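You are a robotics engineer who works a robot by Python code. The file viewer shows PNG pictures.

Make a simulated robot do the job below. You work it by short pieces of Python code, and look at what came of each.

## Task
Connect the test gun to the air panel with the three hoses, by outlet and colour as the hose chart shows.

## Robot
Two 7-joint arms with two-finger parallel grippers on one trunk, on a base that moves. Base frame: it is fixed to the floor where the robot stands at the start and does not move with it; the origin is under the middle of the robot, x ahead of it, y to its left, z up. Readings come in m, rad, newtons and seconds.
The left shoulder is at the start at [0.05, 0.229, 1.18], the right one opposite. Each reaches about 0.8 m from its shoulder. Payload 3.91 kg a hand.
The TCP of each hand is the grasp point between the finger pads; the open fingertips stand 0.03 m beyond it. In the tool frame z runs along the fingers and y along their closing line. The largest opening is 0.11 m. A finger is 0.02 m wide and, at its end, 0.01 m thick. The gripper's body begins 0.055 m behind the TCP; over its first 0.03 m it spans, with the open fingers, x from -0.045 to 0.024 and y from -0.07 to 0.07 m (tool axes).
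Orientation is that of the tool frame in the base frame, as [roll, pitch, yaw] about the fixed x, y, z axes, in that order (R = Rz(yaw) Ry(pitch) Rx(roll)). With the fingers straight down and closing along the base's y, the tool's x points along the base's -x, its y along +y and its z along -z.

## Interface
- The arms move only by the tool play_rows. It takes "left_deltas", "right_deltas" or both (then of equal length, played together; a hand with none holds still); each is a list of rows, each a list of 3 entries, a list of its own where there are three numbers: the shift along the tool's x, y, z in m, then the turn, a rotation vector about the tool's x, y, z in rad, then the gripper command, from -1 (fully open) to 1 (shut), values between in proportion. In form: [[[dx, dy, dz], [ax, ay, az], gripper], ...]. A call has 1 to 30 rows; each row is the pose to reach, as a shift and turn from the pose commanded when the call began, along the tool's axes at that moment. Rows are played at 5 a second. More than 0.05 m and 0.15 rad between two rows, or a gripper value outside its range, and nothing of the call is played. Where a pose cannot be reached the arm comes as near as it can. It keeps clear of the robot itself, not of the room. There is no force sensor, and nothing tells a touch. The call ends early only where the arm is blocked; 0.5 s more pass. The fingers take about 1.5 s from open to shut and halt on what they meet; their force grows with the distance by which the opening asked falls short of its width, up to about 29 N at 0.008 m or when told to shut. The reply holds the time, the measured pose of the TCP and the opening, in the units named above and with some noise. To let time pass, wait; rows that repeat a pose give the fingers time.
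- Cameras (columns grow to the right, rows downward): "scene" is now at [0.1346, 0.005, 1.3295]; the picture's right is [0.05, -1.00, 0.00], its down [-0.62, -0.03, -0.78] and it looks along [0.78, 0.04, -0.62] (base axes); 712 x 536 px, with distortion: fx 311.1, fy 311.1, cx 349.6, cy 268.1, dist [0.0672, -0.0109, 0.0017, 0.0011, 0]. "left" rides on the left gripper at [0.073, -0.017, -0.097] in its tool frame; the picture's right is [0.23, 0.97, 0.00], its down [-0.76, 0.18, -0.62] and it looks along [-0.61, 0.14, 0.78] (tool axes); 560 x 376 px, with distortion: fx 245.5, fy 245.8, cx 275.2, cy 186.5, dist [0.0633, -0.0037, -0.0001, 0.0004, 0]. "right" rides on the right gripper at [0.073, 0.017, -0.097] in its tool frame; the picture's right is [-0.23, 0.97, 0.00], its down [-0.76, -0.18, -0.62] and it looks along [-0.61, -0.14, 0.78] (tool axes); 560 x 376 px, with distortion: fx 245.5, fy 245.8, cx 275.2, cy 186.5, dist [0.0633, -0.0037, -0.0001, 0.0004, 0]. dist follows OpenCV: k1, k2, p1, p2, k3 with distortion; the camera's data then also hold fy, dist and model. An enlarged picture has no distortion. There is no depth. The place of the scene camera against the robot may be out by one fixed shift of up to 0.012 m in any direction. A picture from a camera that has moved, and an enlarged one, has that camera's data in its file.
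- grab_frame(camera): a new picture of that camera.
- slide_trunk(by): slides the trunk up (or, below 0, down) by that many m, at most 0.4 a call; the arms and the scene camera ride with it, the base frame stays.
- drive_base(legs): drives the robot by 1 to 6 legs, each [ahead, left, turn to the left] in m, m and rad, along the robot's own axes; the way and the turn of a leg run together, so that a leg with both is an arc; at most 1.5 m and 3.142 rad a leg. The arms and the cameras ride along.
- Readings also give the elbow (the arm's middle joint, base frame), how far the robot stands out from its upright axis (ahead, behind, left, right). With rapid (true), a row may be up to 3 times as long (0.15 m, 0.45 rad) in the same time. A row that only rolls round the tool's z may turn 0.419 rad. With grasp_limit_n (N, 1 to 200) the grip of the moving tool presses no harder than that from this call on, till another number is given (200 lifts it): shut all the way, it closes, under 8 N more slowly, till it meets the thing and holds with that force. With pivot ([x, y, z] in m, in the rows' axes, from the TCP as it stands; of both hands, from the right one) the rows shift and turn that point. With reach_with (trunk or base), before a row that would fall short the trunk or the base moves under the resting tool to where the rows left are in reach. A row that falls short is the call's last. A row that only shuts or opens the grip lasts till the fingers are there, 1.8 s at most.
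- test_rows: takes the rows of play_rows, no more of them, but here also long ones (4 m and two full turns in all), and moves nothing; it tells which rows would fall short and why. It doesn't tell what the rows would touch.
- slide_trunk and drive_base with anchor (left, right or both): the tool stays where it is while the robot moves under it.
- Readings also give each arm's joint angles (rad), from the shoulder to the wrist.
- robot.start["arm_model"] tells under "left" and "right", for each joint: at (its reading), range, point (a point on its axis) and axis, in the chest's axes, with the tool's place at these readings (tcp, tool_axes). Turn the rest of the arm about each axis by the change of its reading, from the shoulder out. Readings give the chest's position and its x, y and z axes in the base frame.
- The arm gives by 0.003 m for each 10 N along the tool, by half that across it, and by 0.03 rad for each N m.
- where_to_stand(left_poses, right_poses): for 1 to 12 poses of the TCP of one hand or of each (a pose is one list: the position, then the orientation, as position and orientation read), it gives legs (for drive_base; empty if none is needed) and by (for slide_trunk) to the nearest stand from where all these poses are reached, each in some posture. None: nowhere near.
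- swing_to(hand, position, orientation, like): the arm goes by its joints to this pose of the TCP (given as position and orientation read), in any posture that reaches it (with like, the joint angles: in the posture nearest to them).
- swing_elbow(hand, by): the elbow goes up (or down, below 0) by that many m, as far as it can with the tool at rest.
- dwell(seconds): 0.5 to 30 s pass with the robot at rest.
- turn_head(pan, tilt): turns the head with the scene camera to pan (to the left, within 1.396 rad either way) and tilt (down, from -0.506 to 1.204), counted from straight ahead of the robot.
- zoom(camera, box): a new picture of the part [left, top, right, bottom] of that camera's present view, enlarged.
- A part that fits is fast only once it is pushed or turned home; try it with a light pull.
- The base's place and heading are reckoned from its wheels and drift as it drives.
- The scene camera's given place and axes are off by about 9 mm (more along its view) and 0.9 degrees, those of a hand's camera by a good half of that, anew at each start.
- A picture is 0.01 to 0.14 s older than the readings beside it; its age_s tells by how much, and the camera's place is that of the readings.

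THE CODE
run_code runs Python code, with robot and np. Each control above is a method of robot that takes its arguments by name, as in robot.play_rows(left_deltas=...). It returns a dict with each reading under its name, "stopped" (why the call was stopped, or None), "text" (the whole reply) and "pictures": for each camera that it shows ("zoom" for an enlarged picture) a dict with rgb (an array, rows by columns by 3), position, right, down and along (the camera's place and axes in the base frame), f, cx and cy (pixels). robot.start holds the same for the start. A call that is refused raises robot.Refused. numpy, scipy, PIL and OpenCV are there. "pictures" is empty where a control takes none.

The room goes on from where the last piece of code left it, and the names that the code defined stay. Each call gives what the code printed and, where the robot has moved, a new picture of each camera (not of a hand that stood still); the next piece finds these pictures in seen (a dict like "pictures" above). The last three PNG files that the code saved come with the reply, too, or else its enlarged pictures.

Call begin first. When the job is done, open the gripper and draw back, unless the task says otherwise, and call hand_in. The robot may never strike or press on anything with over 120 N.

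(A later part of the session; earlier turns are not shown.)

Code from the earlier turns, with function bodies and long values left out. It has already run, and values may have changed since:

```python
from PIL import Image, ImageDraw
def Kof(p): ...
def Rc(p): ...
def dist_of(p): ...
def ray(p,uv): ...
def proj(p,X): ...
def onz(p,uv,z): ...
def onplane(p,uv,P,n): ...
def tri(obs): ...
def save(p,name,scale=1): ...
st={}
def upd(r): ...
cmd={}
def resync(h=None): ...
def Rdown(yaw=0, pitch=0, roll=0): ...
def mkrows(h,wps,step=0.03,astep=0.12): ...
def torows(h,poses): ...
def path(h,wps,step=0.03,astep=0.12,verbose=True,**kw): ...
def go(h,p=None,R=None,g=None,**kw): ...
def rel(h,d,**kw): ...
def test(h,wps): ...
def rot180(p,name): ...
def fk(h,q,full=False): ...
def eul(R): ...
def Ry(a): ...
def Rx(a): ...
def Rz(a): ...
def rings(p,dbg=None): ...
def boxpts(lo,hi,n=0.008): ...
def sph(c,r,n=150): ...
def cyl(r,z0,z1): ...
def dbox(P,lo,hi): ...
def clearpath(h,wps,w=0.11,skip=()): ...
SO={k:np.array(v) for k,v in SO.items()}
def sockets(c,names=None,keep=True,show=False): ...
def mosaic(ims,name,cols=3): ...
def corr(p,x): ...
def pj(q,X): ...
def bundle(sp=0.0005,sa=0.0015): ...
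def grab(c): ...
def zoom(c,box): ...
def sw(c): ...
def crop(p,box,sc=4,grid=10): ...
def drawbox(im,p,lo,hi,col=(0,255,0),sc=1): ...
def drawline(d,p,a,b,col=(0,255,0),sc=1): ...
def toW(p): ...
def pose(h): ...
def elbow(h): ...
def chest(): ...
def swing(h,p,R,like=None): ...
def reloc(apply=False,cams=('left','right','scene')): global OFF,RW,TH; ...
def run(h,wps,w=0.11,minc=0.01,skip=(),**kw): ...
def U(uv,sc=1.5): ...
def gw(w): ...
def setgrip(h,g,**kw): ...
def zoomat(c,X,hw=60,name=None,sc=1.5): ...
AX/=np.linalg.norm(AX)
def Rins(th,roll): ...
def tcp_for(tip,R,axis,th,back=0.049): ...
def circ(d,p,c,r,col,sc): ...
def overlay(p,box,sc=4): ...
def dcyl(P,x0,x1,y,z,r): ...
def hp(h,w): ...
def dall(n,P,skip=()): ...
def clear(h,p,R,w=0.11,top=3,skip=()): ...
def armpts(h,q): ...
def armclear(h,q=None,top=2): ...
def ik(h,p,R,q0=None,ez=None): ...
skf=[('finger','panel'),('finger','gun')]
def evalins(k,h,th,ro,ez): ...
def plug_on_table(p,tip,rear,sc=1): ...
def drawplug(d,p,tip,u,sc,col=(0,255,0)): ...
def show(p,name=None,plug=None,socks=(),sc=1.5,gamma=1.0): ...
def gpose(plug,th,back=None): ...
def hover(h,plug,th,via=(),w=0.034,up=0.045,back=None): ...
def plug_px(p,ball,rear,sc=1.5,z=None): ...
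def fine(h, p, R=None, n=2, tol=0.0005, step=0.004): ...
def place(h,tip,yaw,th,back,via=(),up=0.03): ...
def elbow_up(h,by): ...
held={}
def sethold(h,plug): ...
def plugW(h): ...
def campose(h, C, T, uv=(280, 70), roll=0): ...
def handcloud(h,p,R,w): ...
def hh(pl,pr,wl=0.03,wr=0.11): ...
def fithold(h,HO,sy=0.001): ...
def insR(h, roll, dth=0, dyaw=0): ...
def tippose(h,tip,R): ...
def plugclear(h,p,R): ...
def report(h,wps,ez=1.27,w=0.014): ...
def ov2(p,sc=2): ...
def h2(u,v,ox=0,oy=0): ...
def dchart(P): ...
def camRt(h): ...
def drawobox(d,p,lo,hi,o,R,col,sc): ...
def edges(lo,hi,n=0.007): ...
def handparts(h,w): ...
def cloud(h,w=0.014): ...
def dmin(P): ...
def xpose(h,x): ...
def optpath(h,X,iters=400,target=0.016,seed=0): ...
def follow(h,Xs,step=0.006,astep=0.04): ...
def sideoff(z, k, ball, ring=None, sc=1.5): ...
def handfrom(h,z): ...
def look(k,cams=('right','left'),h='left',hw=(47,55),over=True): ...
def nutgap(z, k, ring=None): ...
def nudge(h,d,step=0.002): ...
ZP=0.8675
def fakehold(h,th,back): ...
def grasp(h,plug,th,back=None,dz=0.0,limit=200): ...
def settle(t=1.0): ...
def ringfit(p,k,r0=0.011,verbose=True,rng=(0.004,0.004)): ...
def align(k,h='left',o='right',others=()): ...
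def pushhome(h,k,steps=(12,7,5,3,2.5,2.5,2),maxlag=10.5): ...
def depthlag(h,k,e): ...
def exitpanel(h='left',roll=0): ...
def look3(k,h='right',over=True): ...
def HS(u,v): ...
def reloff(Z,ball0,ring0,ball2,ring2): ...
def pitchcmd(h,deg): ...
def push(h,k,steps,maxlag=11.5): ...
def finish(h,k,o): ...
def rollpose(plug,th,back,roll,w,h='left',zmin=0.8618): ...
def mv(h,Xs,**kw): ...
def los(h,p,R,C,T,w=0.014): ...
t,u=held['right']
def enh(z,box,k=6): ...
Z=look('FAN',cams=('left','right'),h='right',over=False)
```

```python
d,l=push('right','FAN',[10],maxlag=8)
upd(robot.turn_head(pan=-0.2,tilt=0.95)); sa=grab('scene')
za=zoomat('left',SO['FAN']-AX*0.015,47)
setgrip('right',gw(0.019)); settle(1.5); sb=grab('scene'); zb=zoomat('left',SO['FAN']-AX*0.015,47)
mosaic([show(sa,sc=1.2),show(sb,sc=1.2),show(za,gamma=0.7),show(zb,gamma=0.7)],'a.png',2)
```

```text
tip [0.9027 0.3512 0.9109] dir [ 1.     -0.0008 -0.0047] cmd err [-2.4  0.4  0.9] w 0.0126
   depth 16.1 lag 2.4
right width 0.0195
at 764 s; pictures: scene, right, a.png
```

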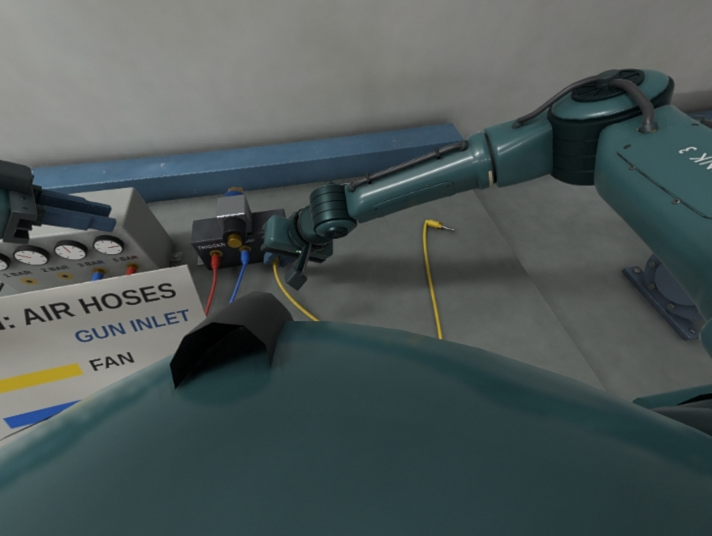

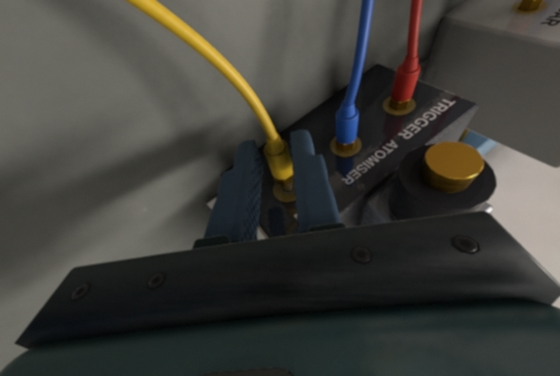

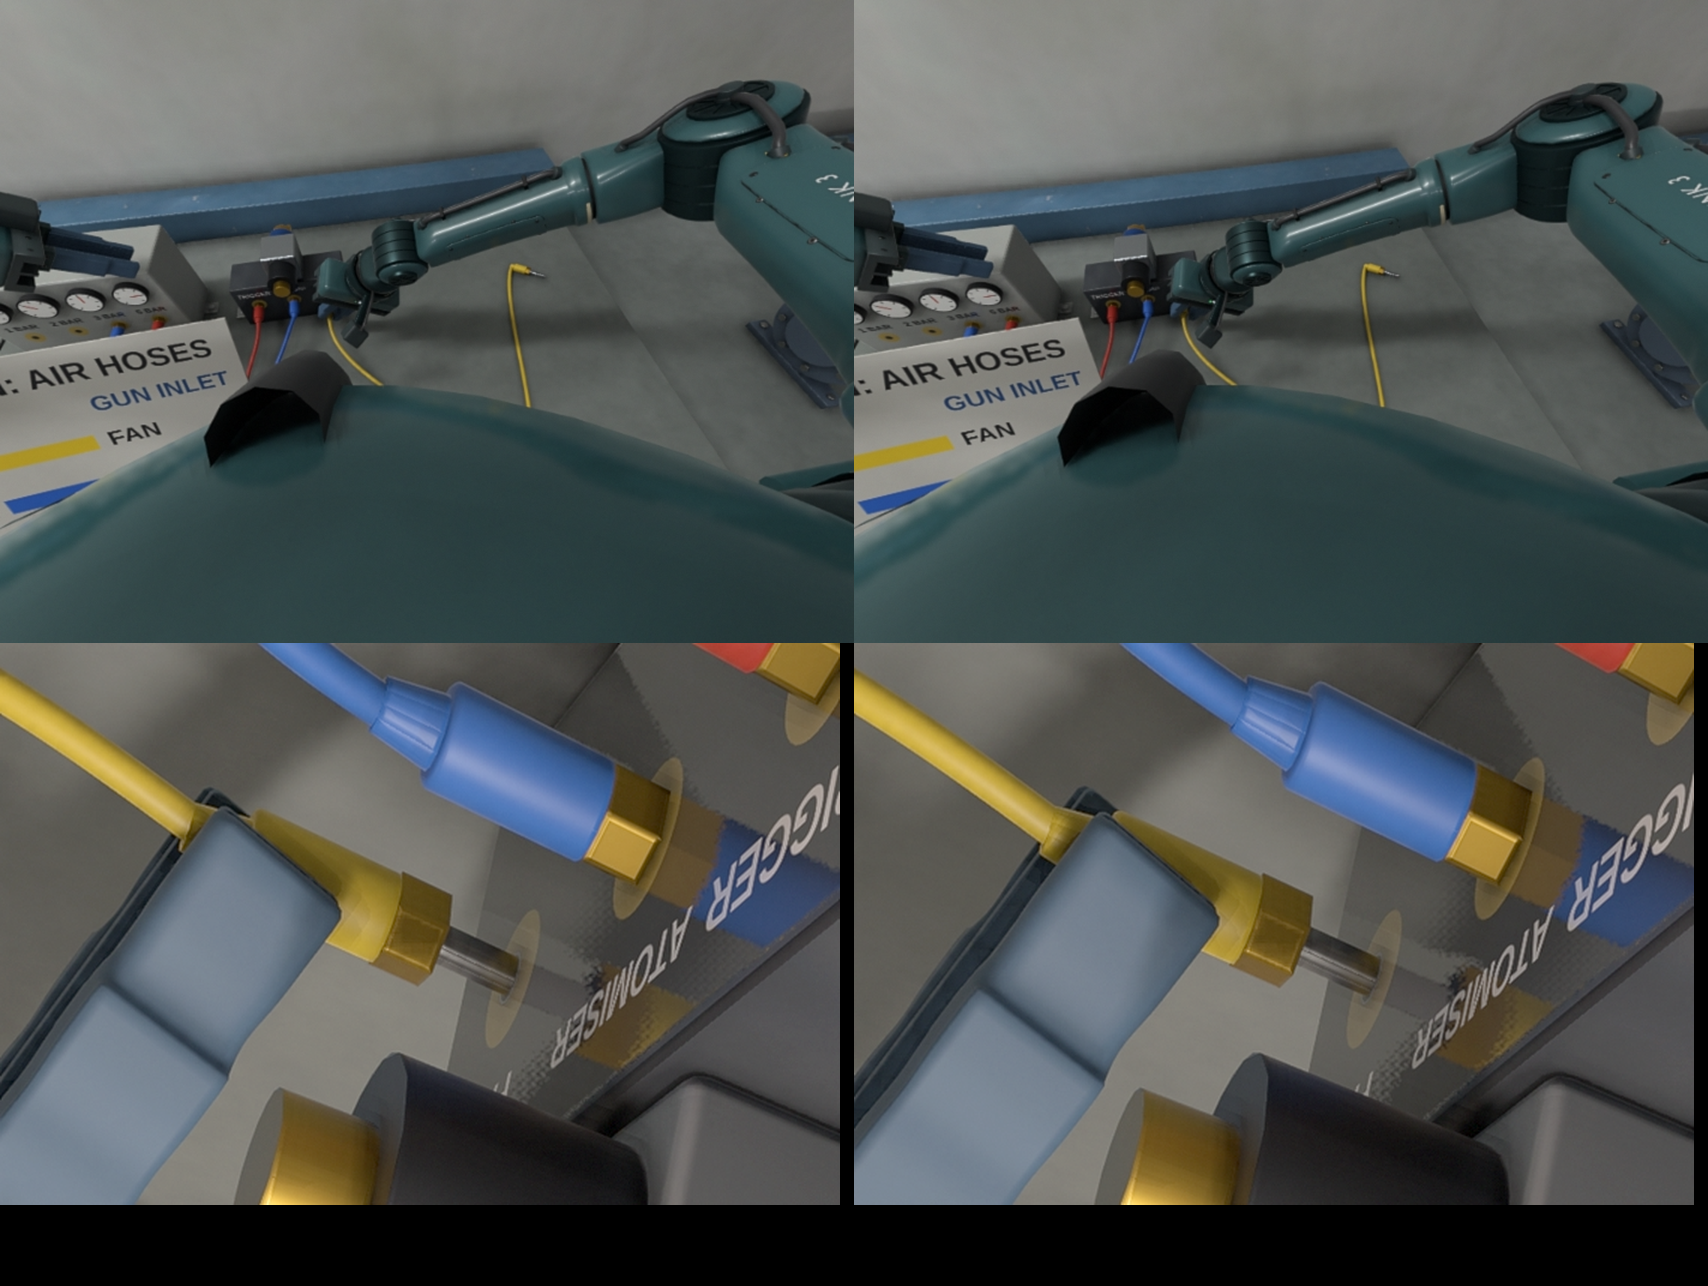

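```python
upd(robot.turn_head(pan=0.1,tilt=0.7))
nudge('right',-AX*1.0)
setgrip('right',1,grasp_limit_n=200)
pitchcmd('right',1.1)
d,l=push('right','FAN',[7,4,3,3,2.5],maxlag=13.5)
Z=look('FAN',cams=('left','right'),h='right',over=False)
```

```text
tip [0.9035 0.3507 0.9096] dir [ 1.     -0.0052  0.0045] cmd err [-0.8  0.2 -1. ] w 0.0195
right width 0.0127
tip [0.9061 0.3508 0.9109] dir [ 1.     -0.0075  0.005 ] cmd err [-4.8  0.   0.8] w 0.0127
   depth 19.6 lag 4.8
tip [0.907  0.352  0.9103] dir [ 1.     -0.0065  0.0031] cmd err [-7.8  1.2  0.3] w 0.0127
   depth 20.5 lag 7.8
tip [0.9072 0.352  0.9101] dir [ 1.     -0.0032  0.0003] cmd err [-10.6   1.    0.3] w 0.0127
   depth 20.7 lag 10.6
tip [0.9101 0.3523 0.91  ] dir [ 1.     -0.0015 -0.0009] cmd err [-10.6   1.2   0.3] w 0.0127
   depth 23.5 lag 10.6
tip [0.9122 0.3521 0.9104] dir [ 1.     -0.0015 -0.0009] cmd err [-11.    1.1   0.7] w 0.0127
   depth 25.7 lag 11.0
tip by picture pose [0.9136 0.3537 0.9093]
at 775 s; pictures: scene, right, a.png
```

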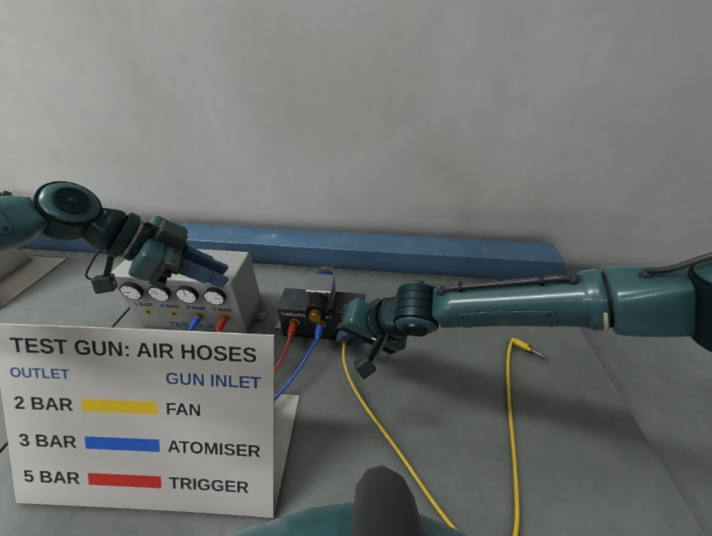

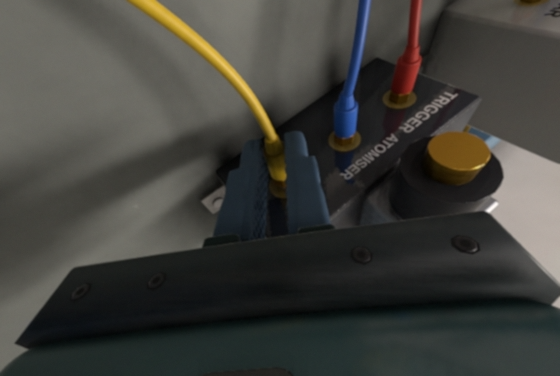

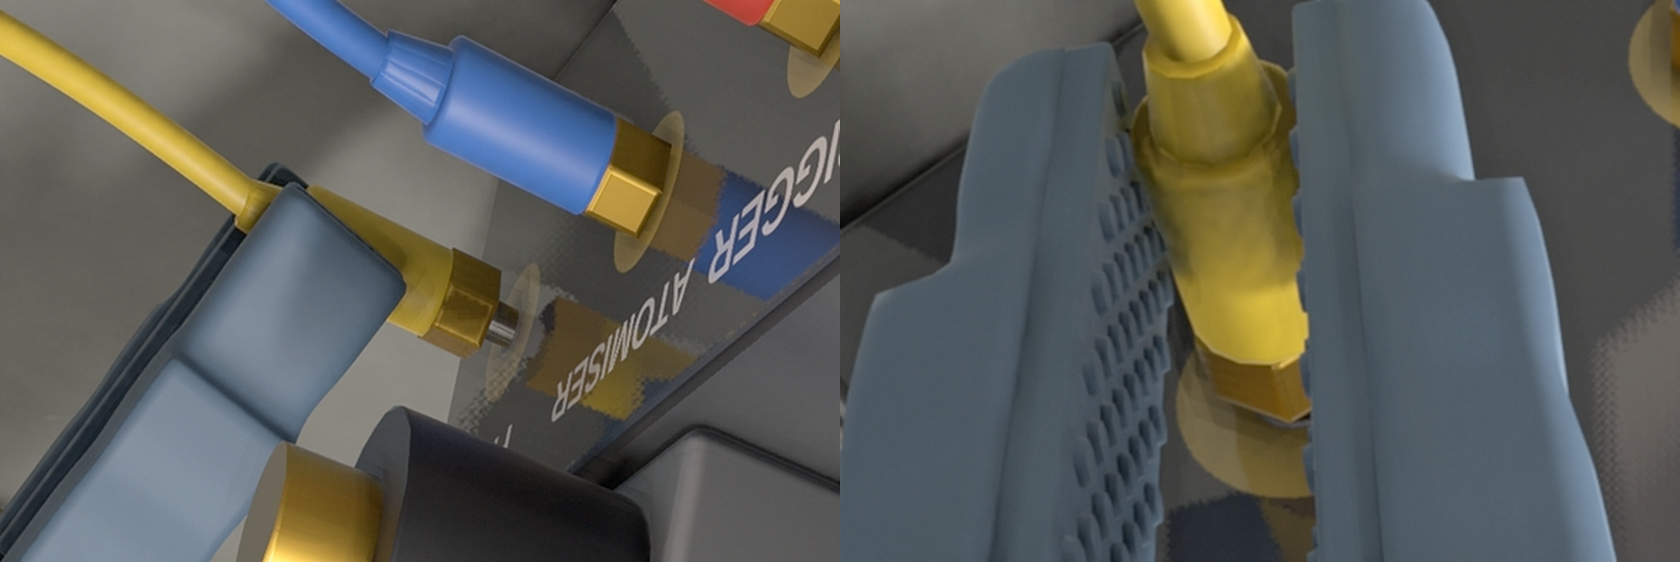

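```python
d,l=push('right','FAN',[2.5,2,1.5],maxlag=14)
Z=look('FAN',cams=('left','right'),h='right',over=False)
```

```text
tip [0.9148 0.3513 0.9097] dir [ 1.     -0.0015 -0.0009] cmd err [-11.    0.3  -0. ] w 0.0127
   depth 28.2 lag 11.0
tip [0.9168 0.3522 0.9096] dir [ 1.     -0.0015 -0.0009] cmd err [-10.9   1.2  -0.1] w 0.0127
   depth 30.3 lag 10.9
tip [0.9165 0.3521 0.9109] dir [ 1.      0.0001 -0.0015] cmd err [-12.7   1.    1.2] w 0.0127
   depth 30.0 lag 12.7
tip by picture pose [0.9173 0.3523 0.9084]
at 778 s; pictures: scene, right, a.png
```

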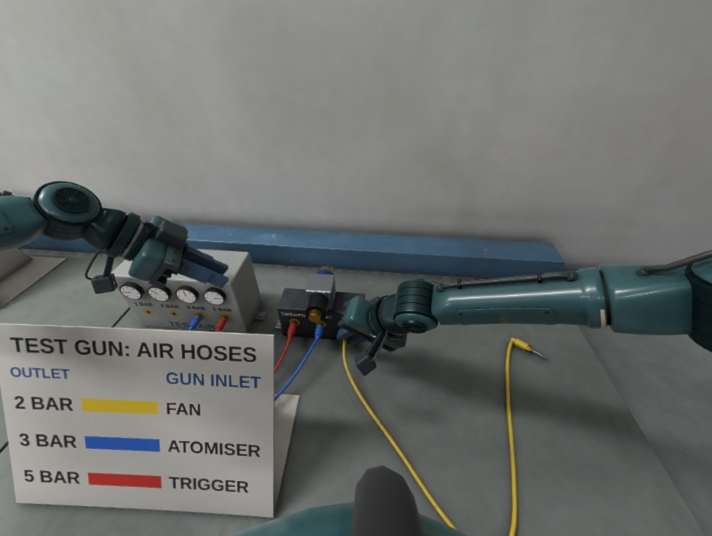

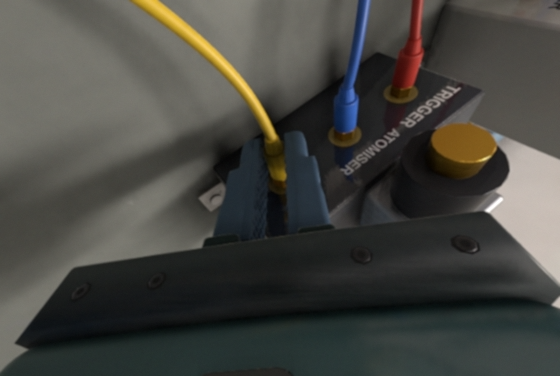

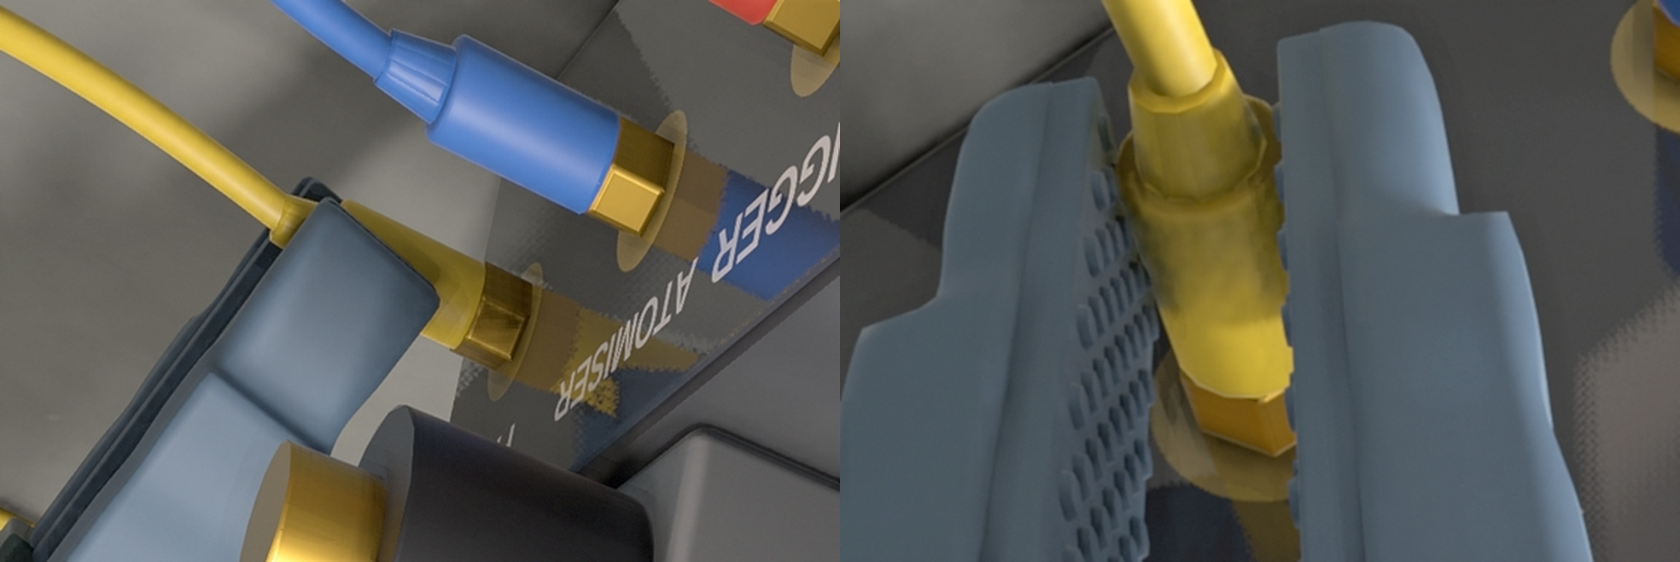

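```python
finish('right','FAN','left')
```

```text
tip [0.9171 0.3522 0.9101] dir [ 1.     -0.001  -0.0032] cmd err [-13.6   1.2   0.5] w 0.0127
   depth 30.5 lag 13.6
tip [0.9172 0.3515 0.9111] dir [ 0.9998 -0.0137  0.0164] cmd err [-0.9  1.2  0.3] w 0.0127
tip [0.9178 0.3504 0.9097] dir [ 1.     -0.0085  0.0031] cmd err [ 2.6  0.1 -0.9] w 0.0127
tip [0.9178 0.3507 0.9098] dir [ 1.     -0.0027  0.0045] cmd err [-0.3 -0.  -0.9] w 0.0127
right width 0.0236
at 786 s; pictures: scene, right, a.png
```

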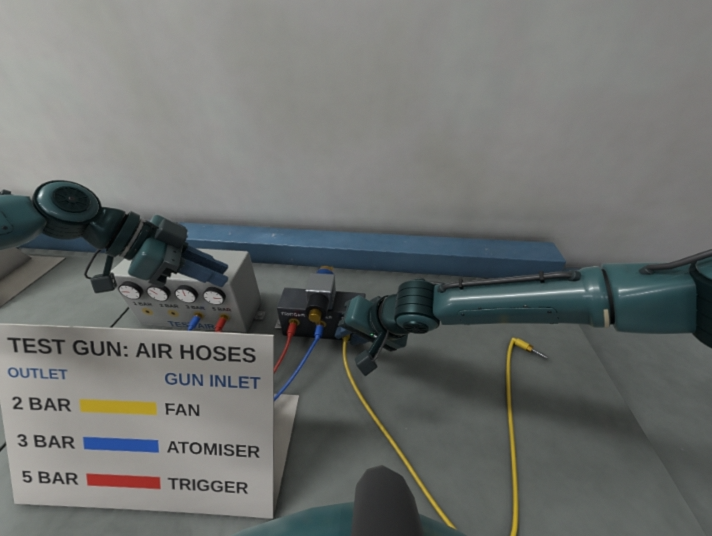

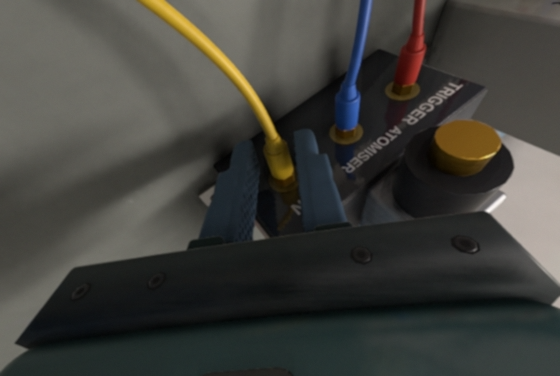

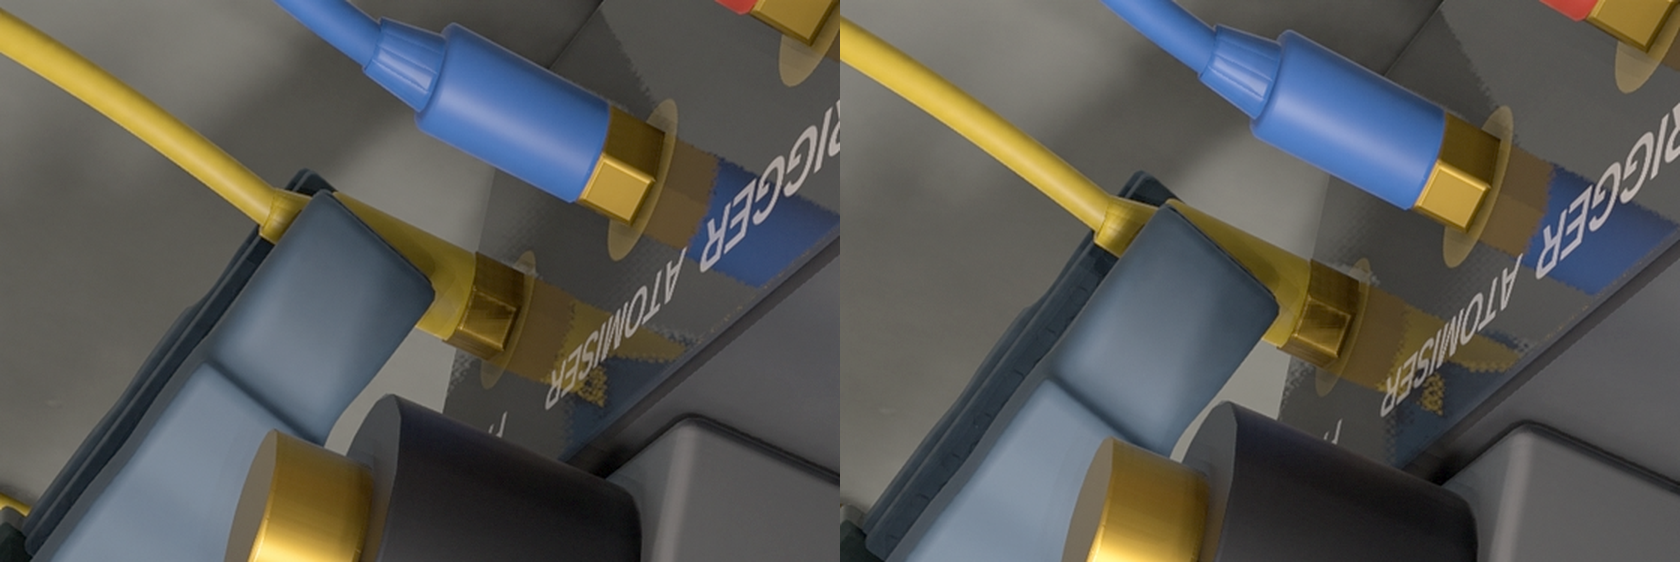

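```python
p0,R0=cmd['right']
run('right',[(p0-R0[:,2]*0.05,R0),(np.array([0.78,0.20,1.06]),Rdown(0,10,15))],w=0.024,skip=skf,step=0.012,astep=0.06,minc=0.005); settle(0.6)
zl=zoomat('left',SO['FAN']-AX*0.015,47); show(zl,'b.png',gamma=0.7)
run('right',[(np.array([0.68,0.08,1.14]),Rdown(0,-28,0))],w=0.024,step=0.02,astep=0.08); settle(0.6)
print(st['right_joint angles'])
show(grab('right'),'a.png',sc=2)
```

```text
clear ((0.0348, 'finger', 'barrel'), 0) every row is in reach
right at [0.7785 0.2    1.0593] err [-0.0015 -0.     -0.0007] aerr 0.005 w 0.0236 t 789.9
clear ((0.1689, 'finger', 'table'), 0) every row is in reach
right at [0.6806 0.0782 1.1409] err [ 0.0006 -0.0018  0.0009] aerr 0.007 w 0.0236 t 792.7
[2.053, 0.908, -1.997, 2.0, 2.234, -1.684, 0.997]
at 793 s; pictures: scene, right, b.png, a.png
```

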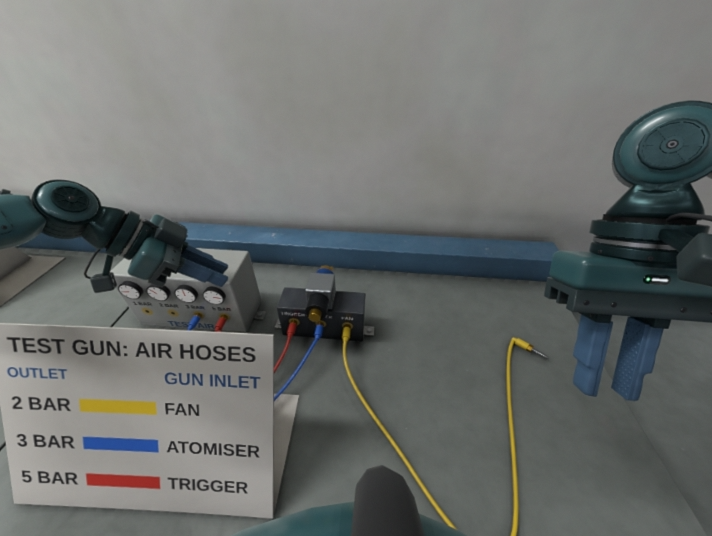

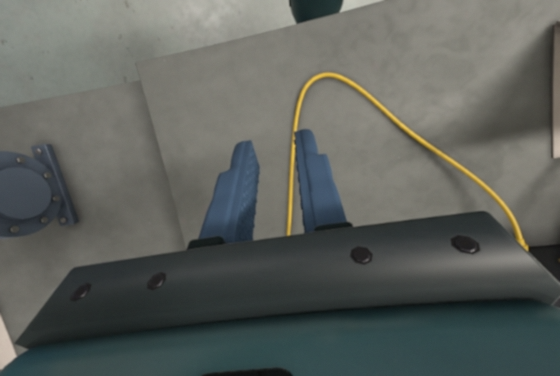

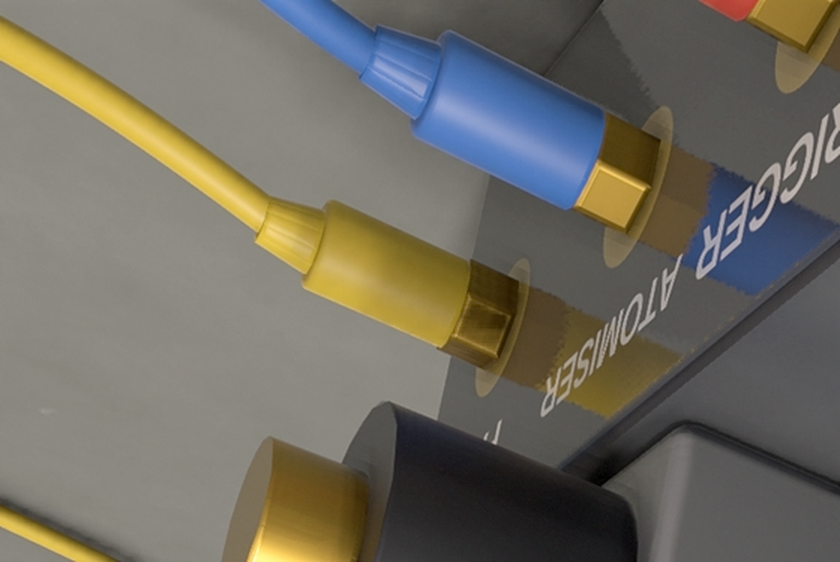

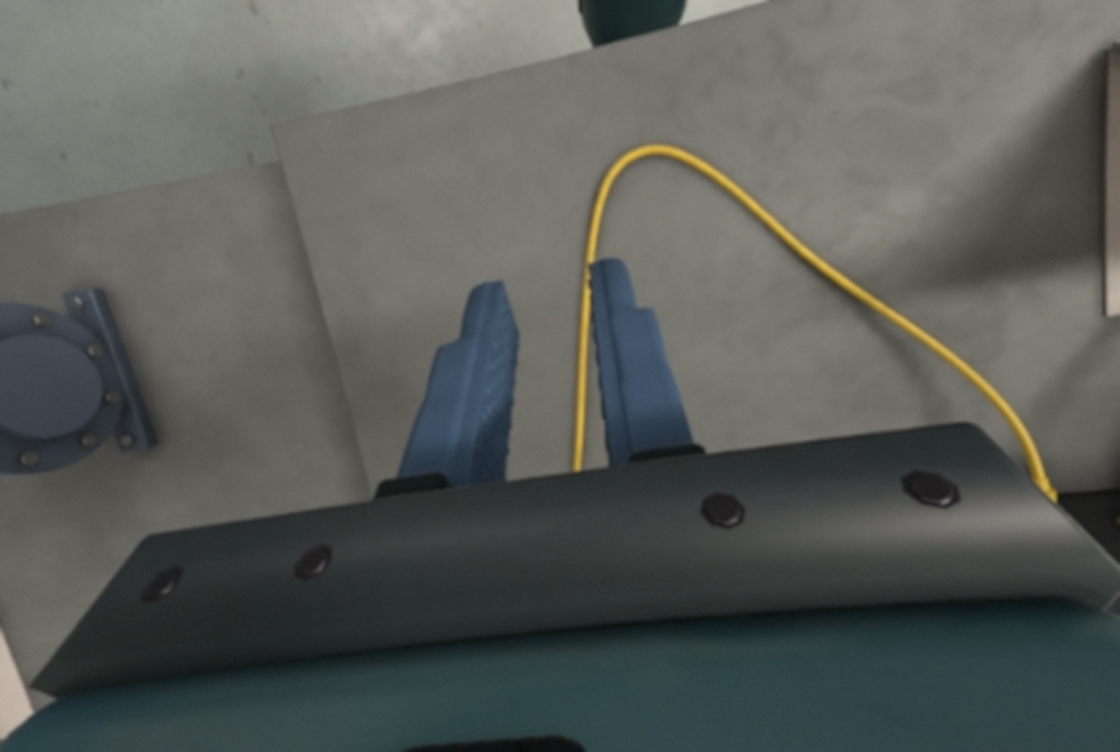

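```python
run('right',[(np.array([0.88,0.0,1.0]),Rdown(-60,0,0))],w=0.024,step=0.02,astep=0.1); settle(0.6)
z=zoomat('scene',np.array([0.89,-0.02,0.867]),60); show(z,'a.png',sc=1.5)
zr=zoomat('right',np.array([0.89,-0.02,0.867]),90); show(zr,'b.png',sc=1.5)
```

```text
clear ((0.109, 'finger', 'table'), 21) every row is in reach
right at [0.8808 0.     1.0001] err [0.0008 0.     0.0001] aerr 0.004 w 0.0236 t 796.3
at 797 s; pictures: scene, right, a.png, b.png
```

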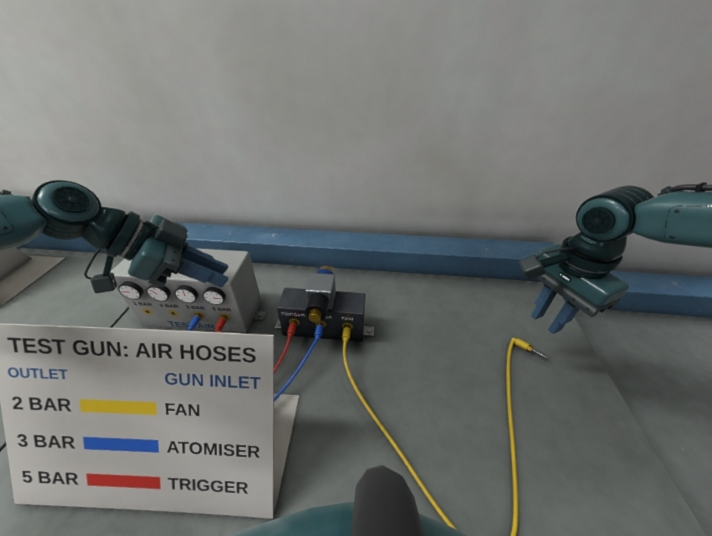

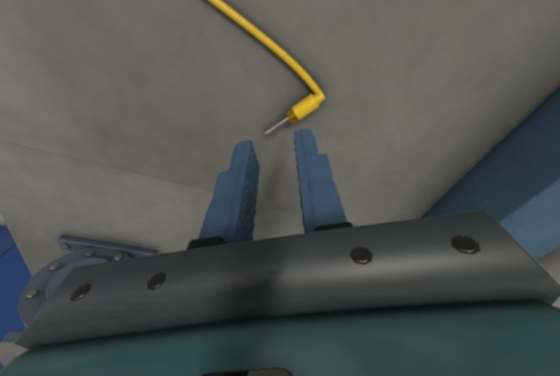

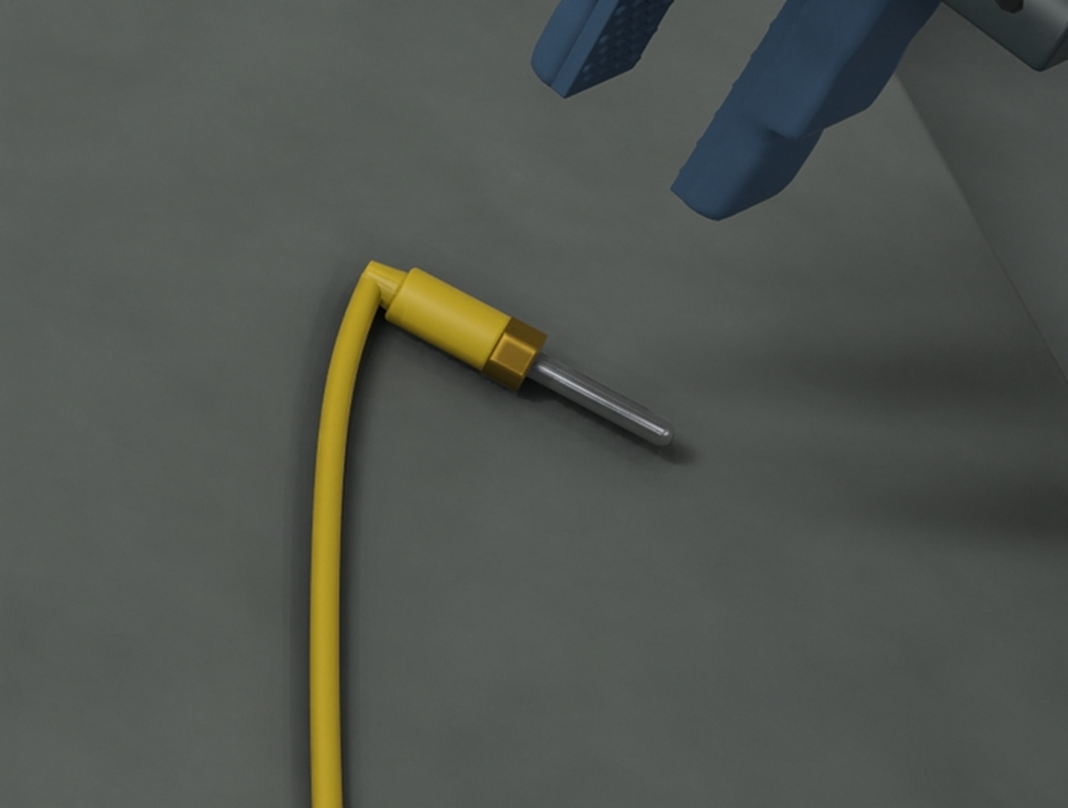

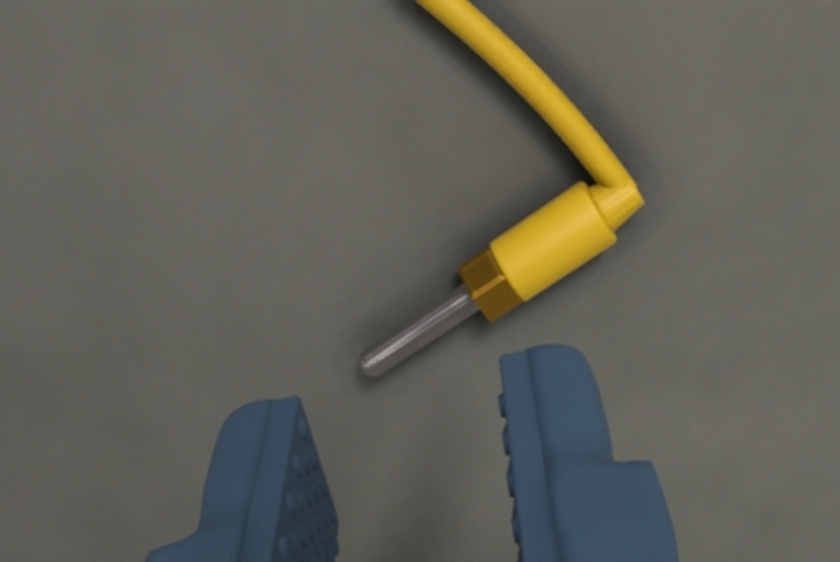

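```python
y2=plug_px(zr,(372,365),(598,213)); print(plug_px(z,(661,433),(404,296)))
z=hover('right',y2,8,w=0.026,back=0.046)
```

```text
tip [ 0.884  -0.0442  0.8675] len 0.0571 (0.057) yaw -126.3
tip [ 0.8835 -0.0456  0.8675] len 0.0563 (0.057) yaw -125.6
(array([ 0.8835, -0.0456,  0.8675]), array([-0.5818, -0.8134,  0.    ]))
right width 0.0316
clear ((0.0455, 'finger', 'table'), 19) every row is in reach
right at [ 0.9122 -0.0041  0.9359] err [-0.0011  0.0002 -0.0017] aerr 0.004 w 0.0256 t 800.3
arm [(0.1876, 'wj', 'wall'), (0.216, 'fore', 'wall')] q [1.595, 0.579, -2.121, 1.121, 1.772, -1.223, 2.697] elbow [ 0.6783 -0.0831  1.2545]
at 801 s; pictures: scene, right, a.png
```

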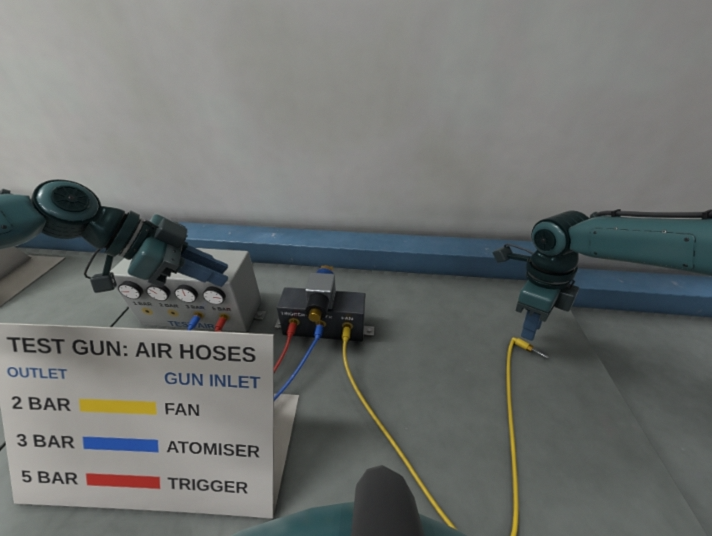

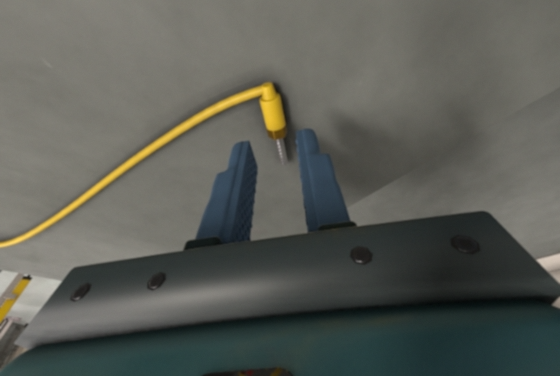

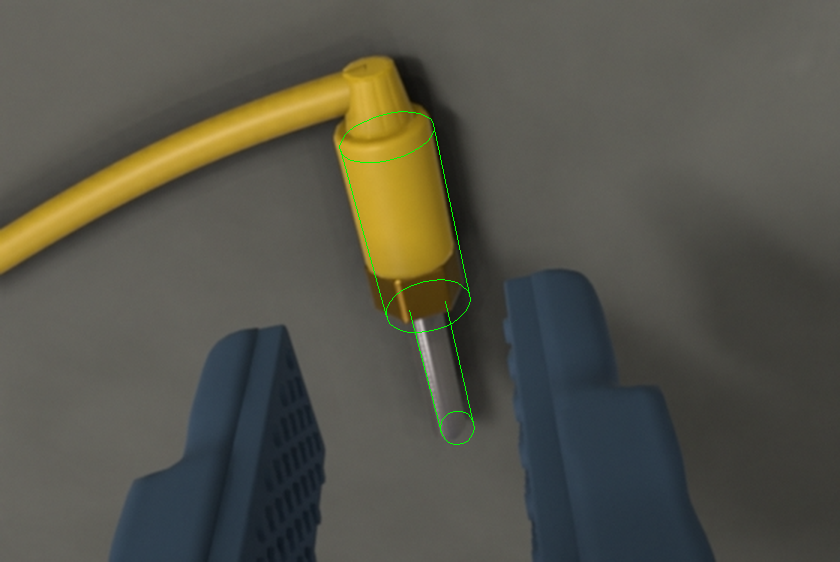

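```python
y2=plug_px(z,(450,424),(380,130))
grasp('right',y2,8,0.046,dz=-0.0003)
Image.open('a.png').save('b.png')
vias=[gpose((np.array([x,y,ZP+0.03]),Rz(yw)[:,0]),8,0.046) for x,y,yw in ((0.92,0.0,-85),(0.955,0.10,-40))]
z=place('right',[0.95,0.195],0,8,0.046,via=vias)
```

```text
tip [ 0.8837 -0.0427  0.8675] len 0.0570 (0.057) yaw -126.7
right at [ 0.9147 -0.0034  0.8922] err [ 0.0013 -0.0004 -0.0001] aerr 0.006 w 0.0256 t 803.6
tcp [ 0.9146 -0.0036  0.8921] want [ 0.9133 -0.0029  0.8923] [(0.1863, 'wj', 'table')]
right width 0.0126
(array([-0.0456, -0.    ,  0.0315]), array([-0.9903, -0.    ,  0.1392]))
clear ((0.055, 'body', 'gun'), 44) every row is in reach
right at [0.9008 0.1957 0.894 ] err [0.0003 0.0007 0.0004] aerr 0.006 w 0.0126 t 812.9
right width 0.0297
right at [0.8985 0.1955 0.9381] err [-0.0019  0.0005 -0.0005] aerr 0.005 w 0.0297 t 815.5
at 816 s; pictures: scene, right, b.png, a.png
```

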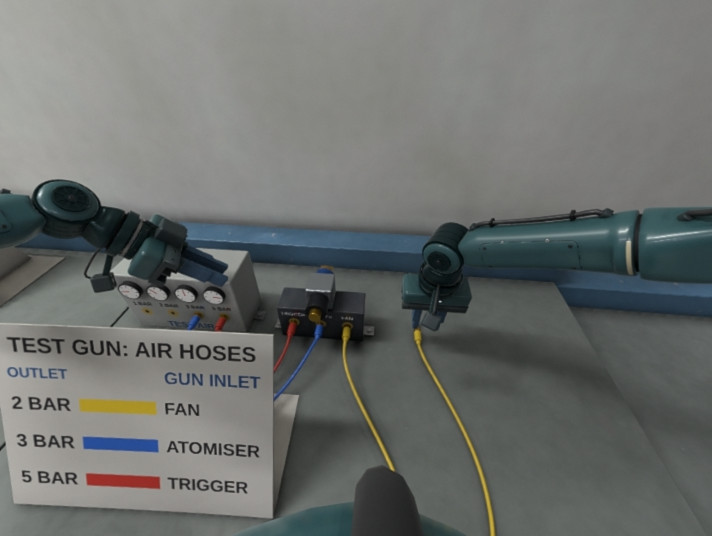

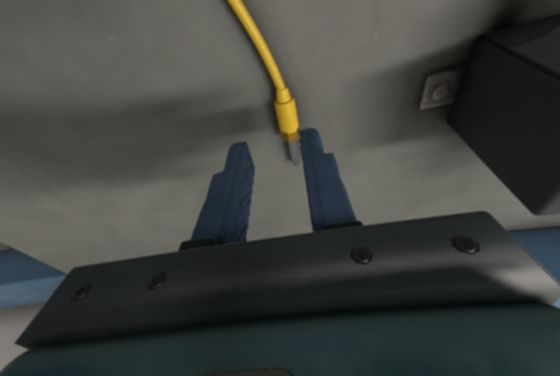

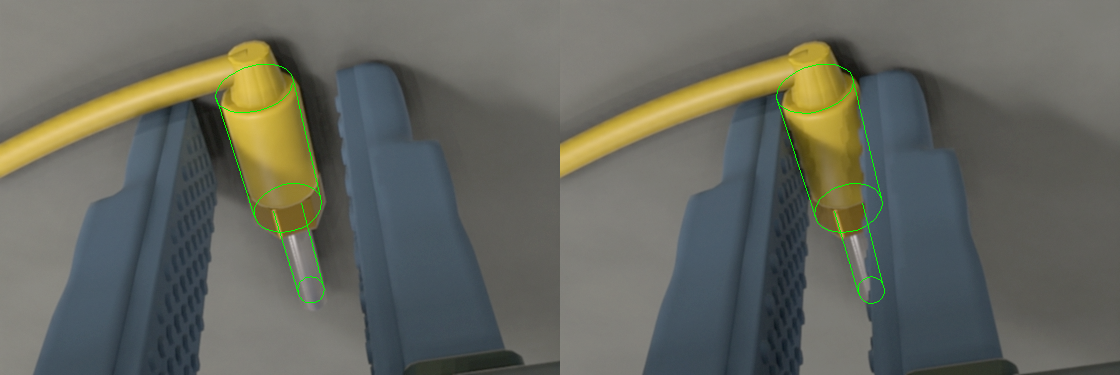

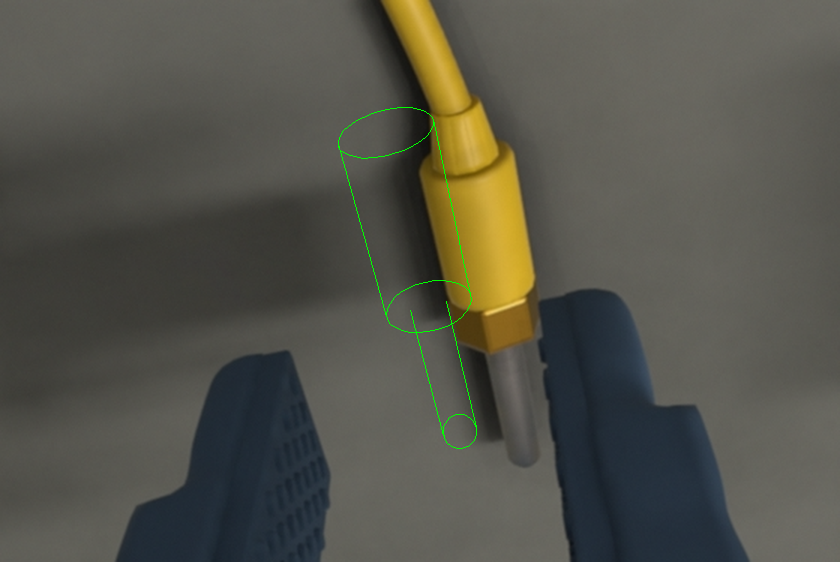

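```python
y2=plug_px(z,(523,450),(467,167))
run('right',[(np.array([0.86,0.15,1.03]),Rdown(0,0)),(np.array([0.70,0.10,1.12]),Rdown(0,-22))],w=0.03,step=0.02,astep=0.08); settle(0.6)
show(grab('right'),'b.png',sc=1.5)
run('right',[(np.array([0.74,-0.10,1.08]),Rdown(30,15))],w=0.03,step=0.025,astep=0.1); settle(0.6)
z=zoomat('scene',y2[0]-y2[1]*0.035,60); show(z,'a.png',y2,sc=1.5)
```

```text
tip [0.9575 0.2054 0.8675] len 0.0562 (0.057) yaw -0.0
clear ((0.0557, 'finger', 'table'), 0) every row is in reach
right at [0.7003 0.0996 1.1199] err [ 0.0003 -0.0004 -0.0001] aerr 0.008 w 0.0297 t 820.0
clear ((0.1874, 'finger', 'table'), 17) every row is in reach
right at [ 0.7403 -0.1015  1.0799] err [ 0.0003 -0.0015 -0.0001] aerr 0.007 w 0.0297 t 822.8
at 823 s; pictures: scene, right, b.png, a.png
```

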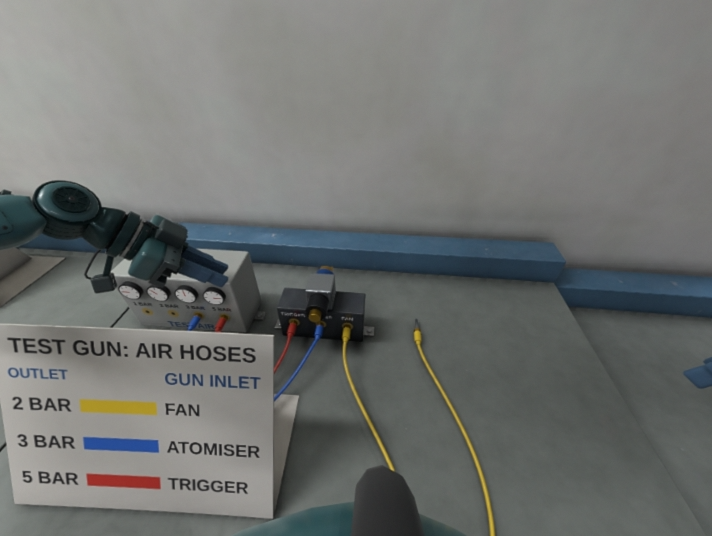

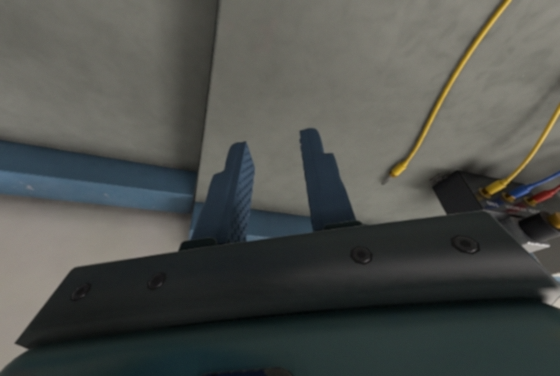

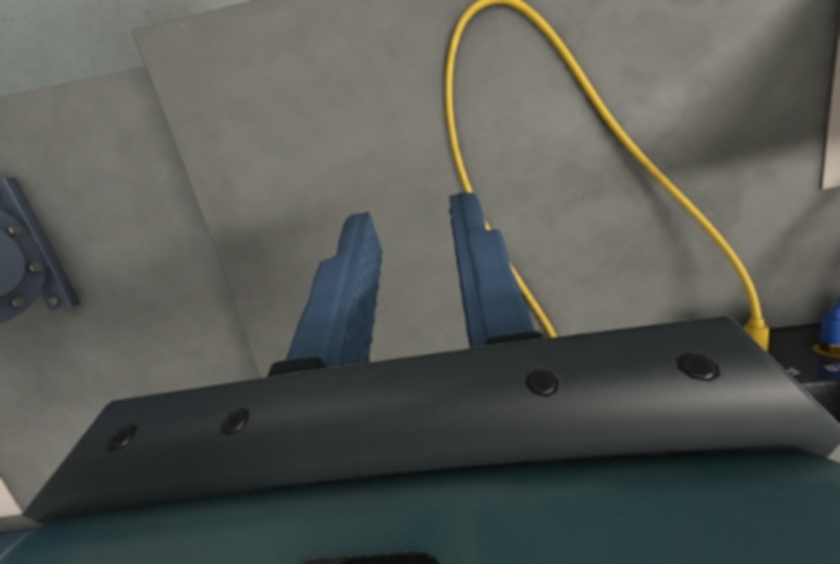

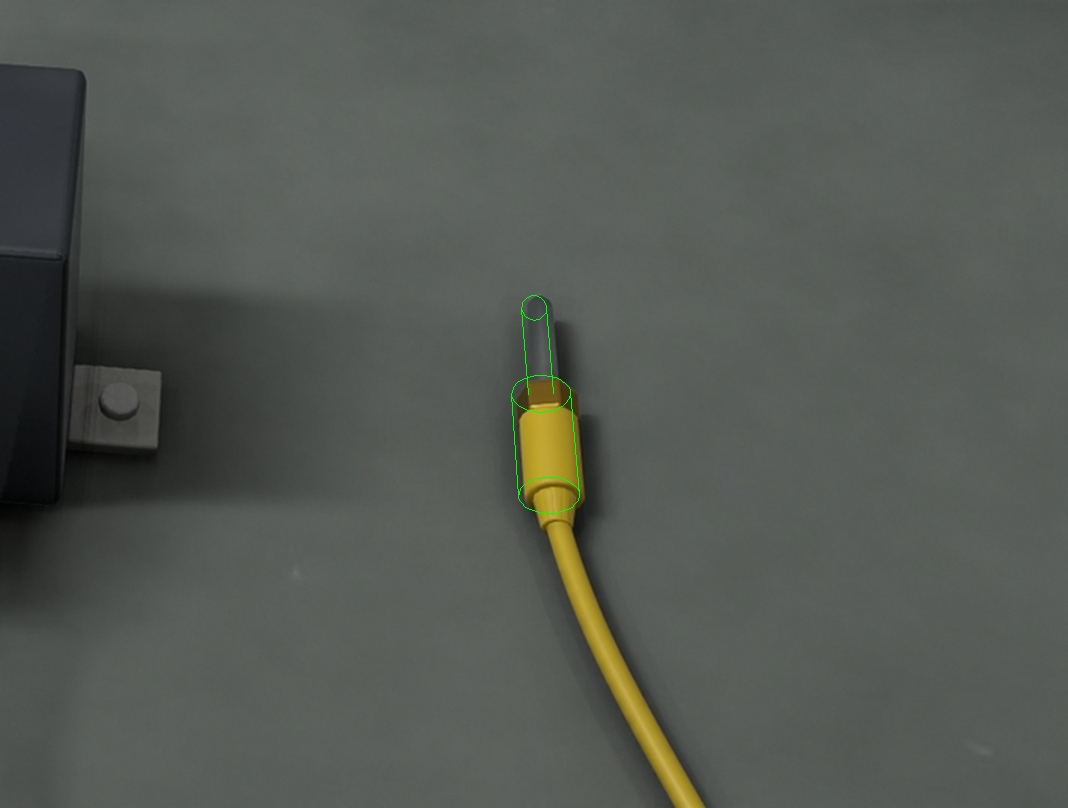

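```python
y2=(y2[0]+[0,-0.001,0],y2[1])
run('left',[(np.array([0.85,0.56,1.13]),Rdown(-30,20)),(np.array([0.86,0.33,1.10]),Rdown(0,8))],w=0.024,step=0.02,astep=0.08); settle(0.5)
print(elbow('left'),armclear('left'))
z=hover('left',y2,16,w=0.03,back=0.058,via=[(np.array([0.885,0.22,1.02]),Rdown(0,14))])
```

```text
clear ((0.0279, 'finger', 'panel'), 0) every row is in reach
left at [0.8597 0.3316 1.0994] err [-0.0003  0.0016 -0.0006] aerr 0.002 w 0.0234 t 828.2
[0.7026 0.5959 1.3518] [(0.1928, 'elb', 'chart'), (0.1972, 'fore', 'chart')]
left width 0.0297
clear ((0.0455, 'finger', 'table'), 18) every row is in reach
left at [0.8939 0.2044 0.9374] err [ 0.0017 -0.0001 -0.0007] aerr 0.005 w 0.0297 t 831.8
arm [(0.0821, 'elb', 'chart'), (0.0882, 'fore', 'chart')] q [1.538, -0.209, -2.084, 0.986, 1.539, -1.04, 1.292] elbow [0.711  0.4446 1.2399]
at 832 s; pictures: scene, left, a.png
```

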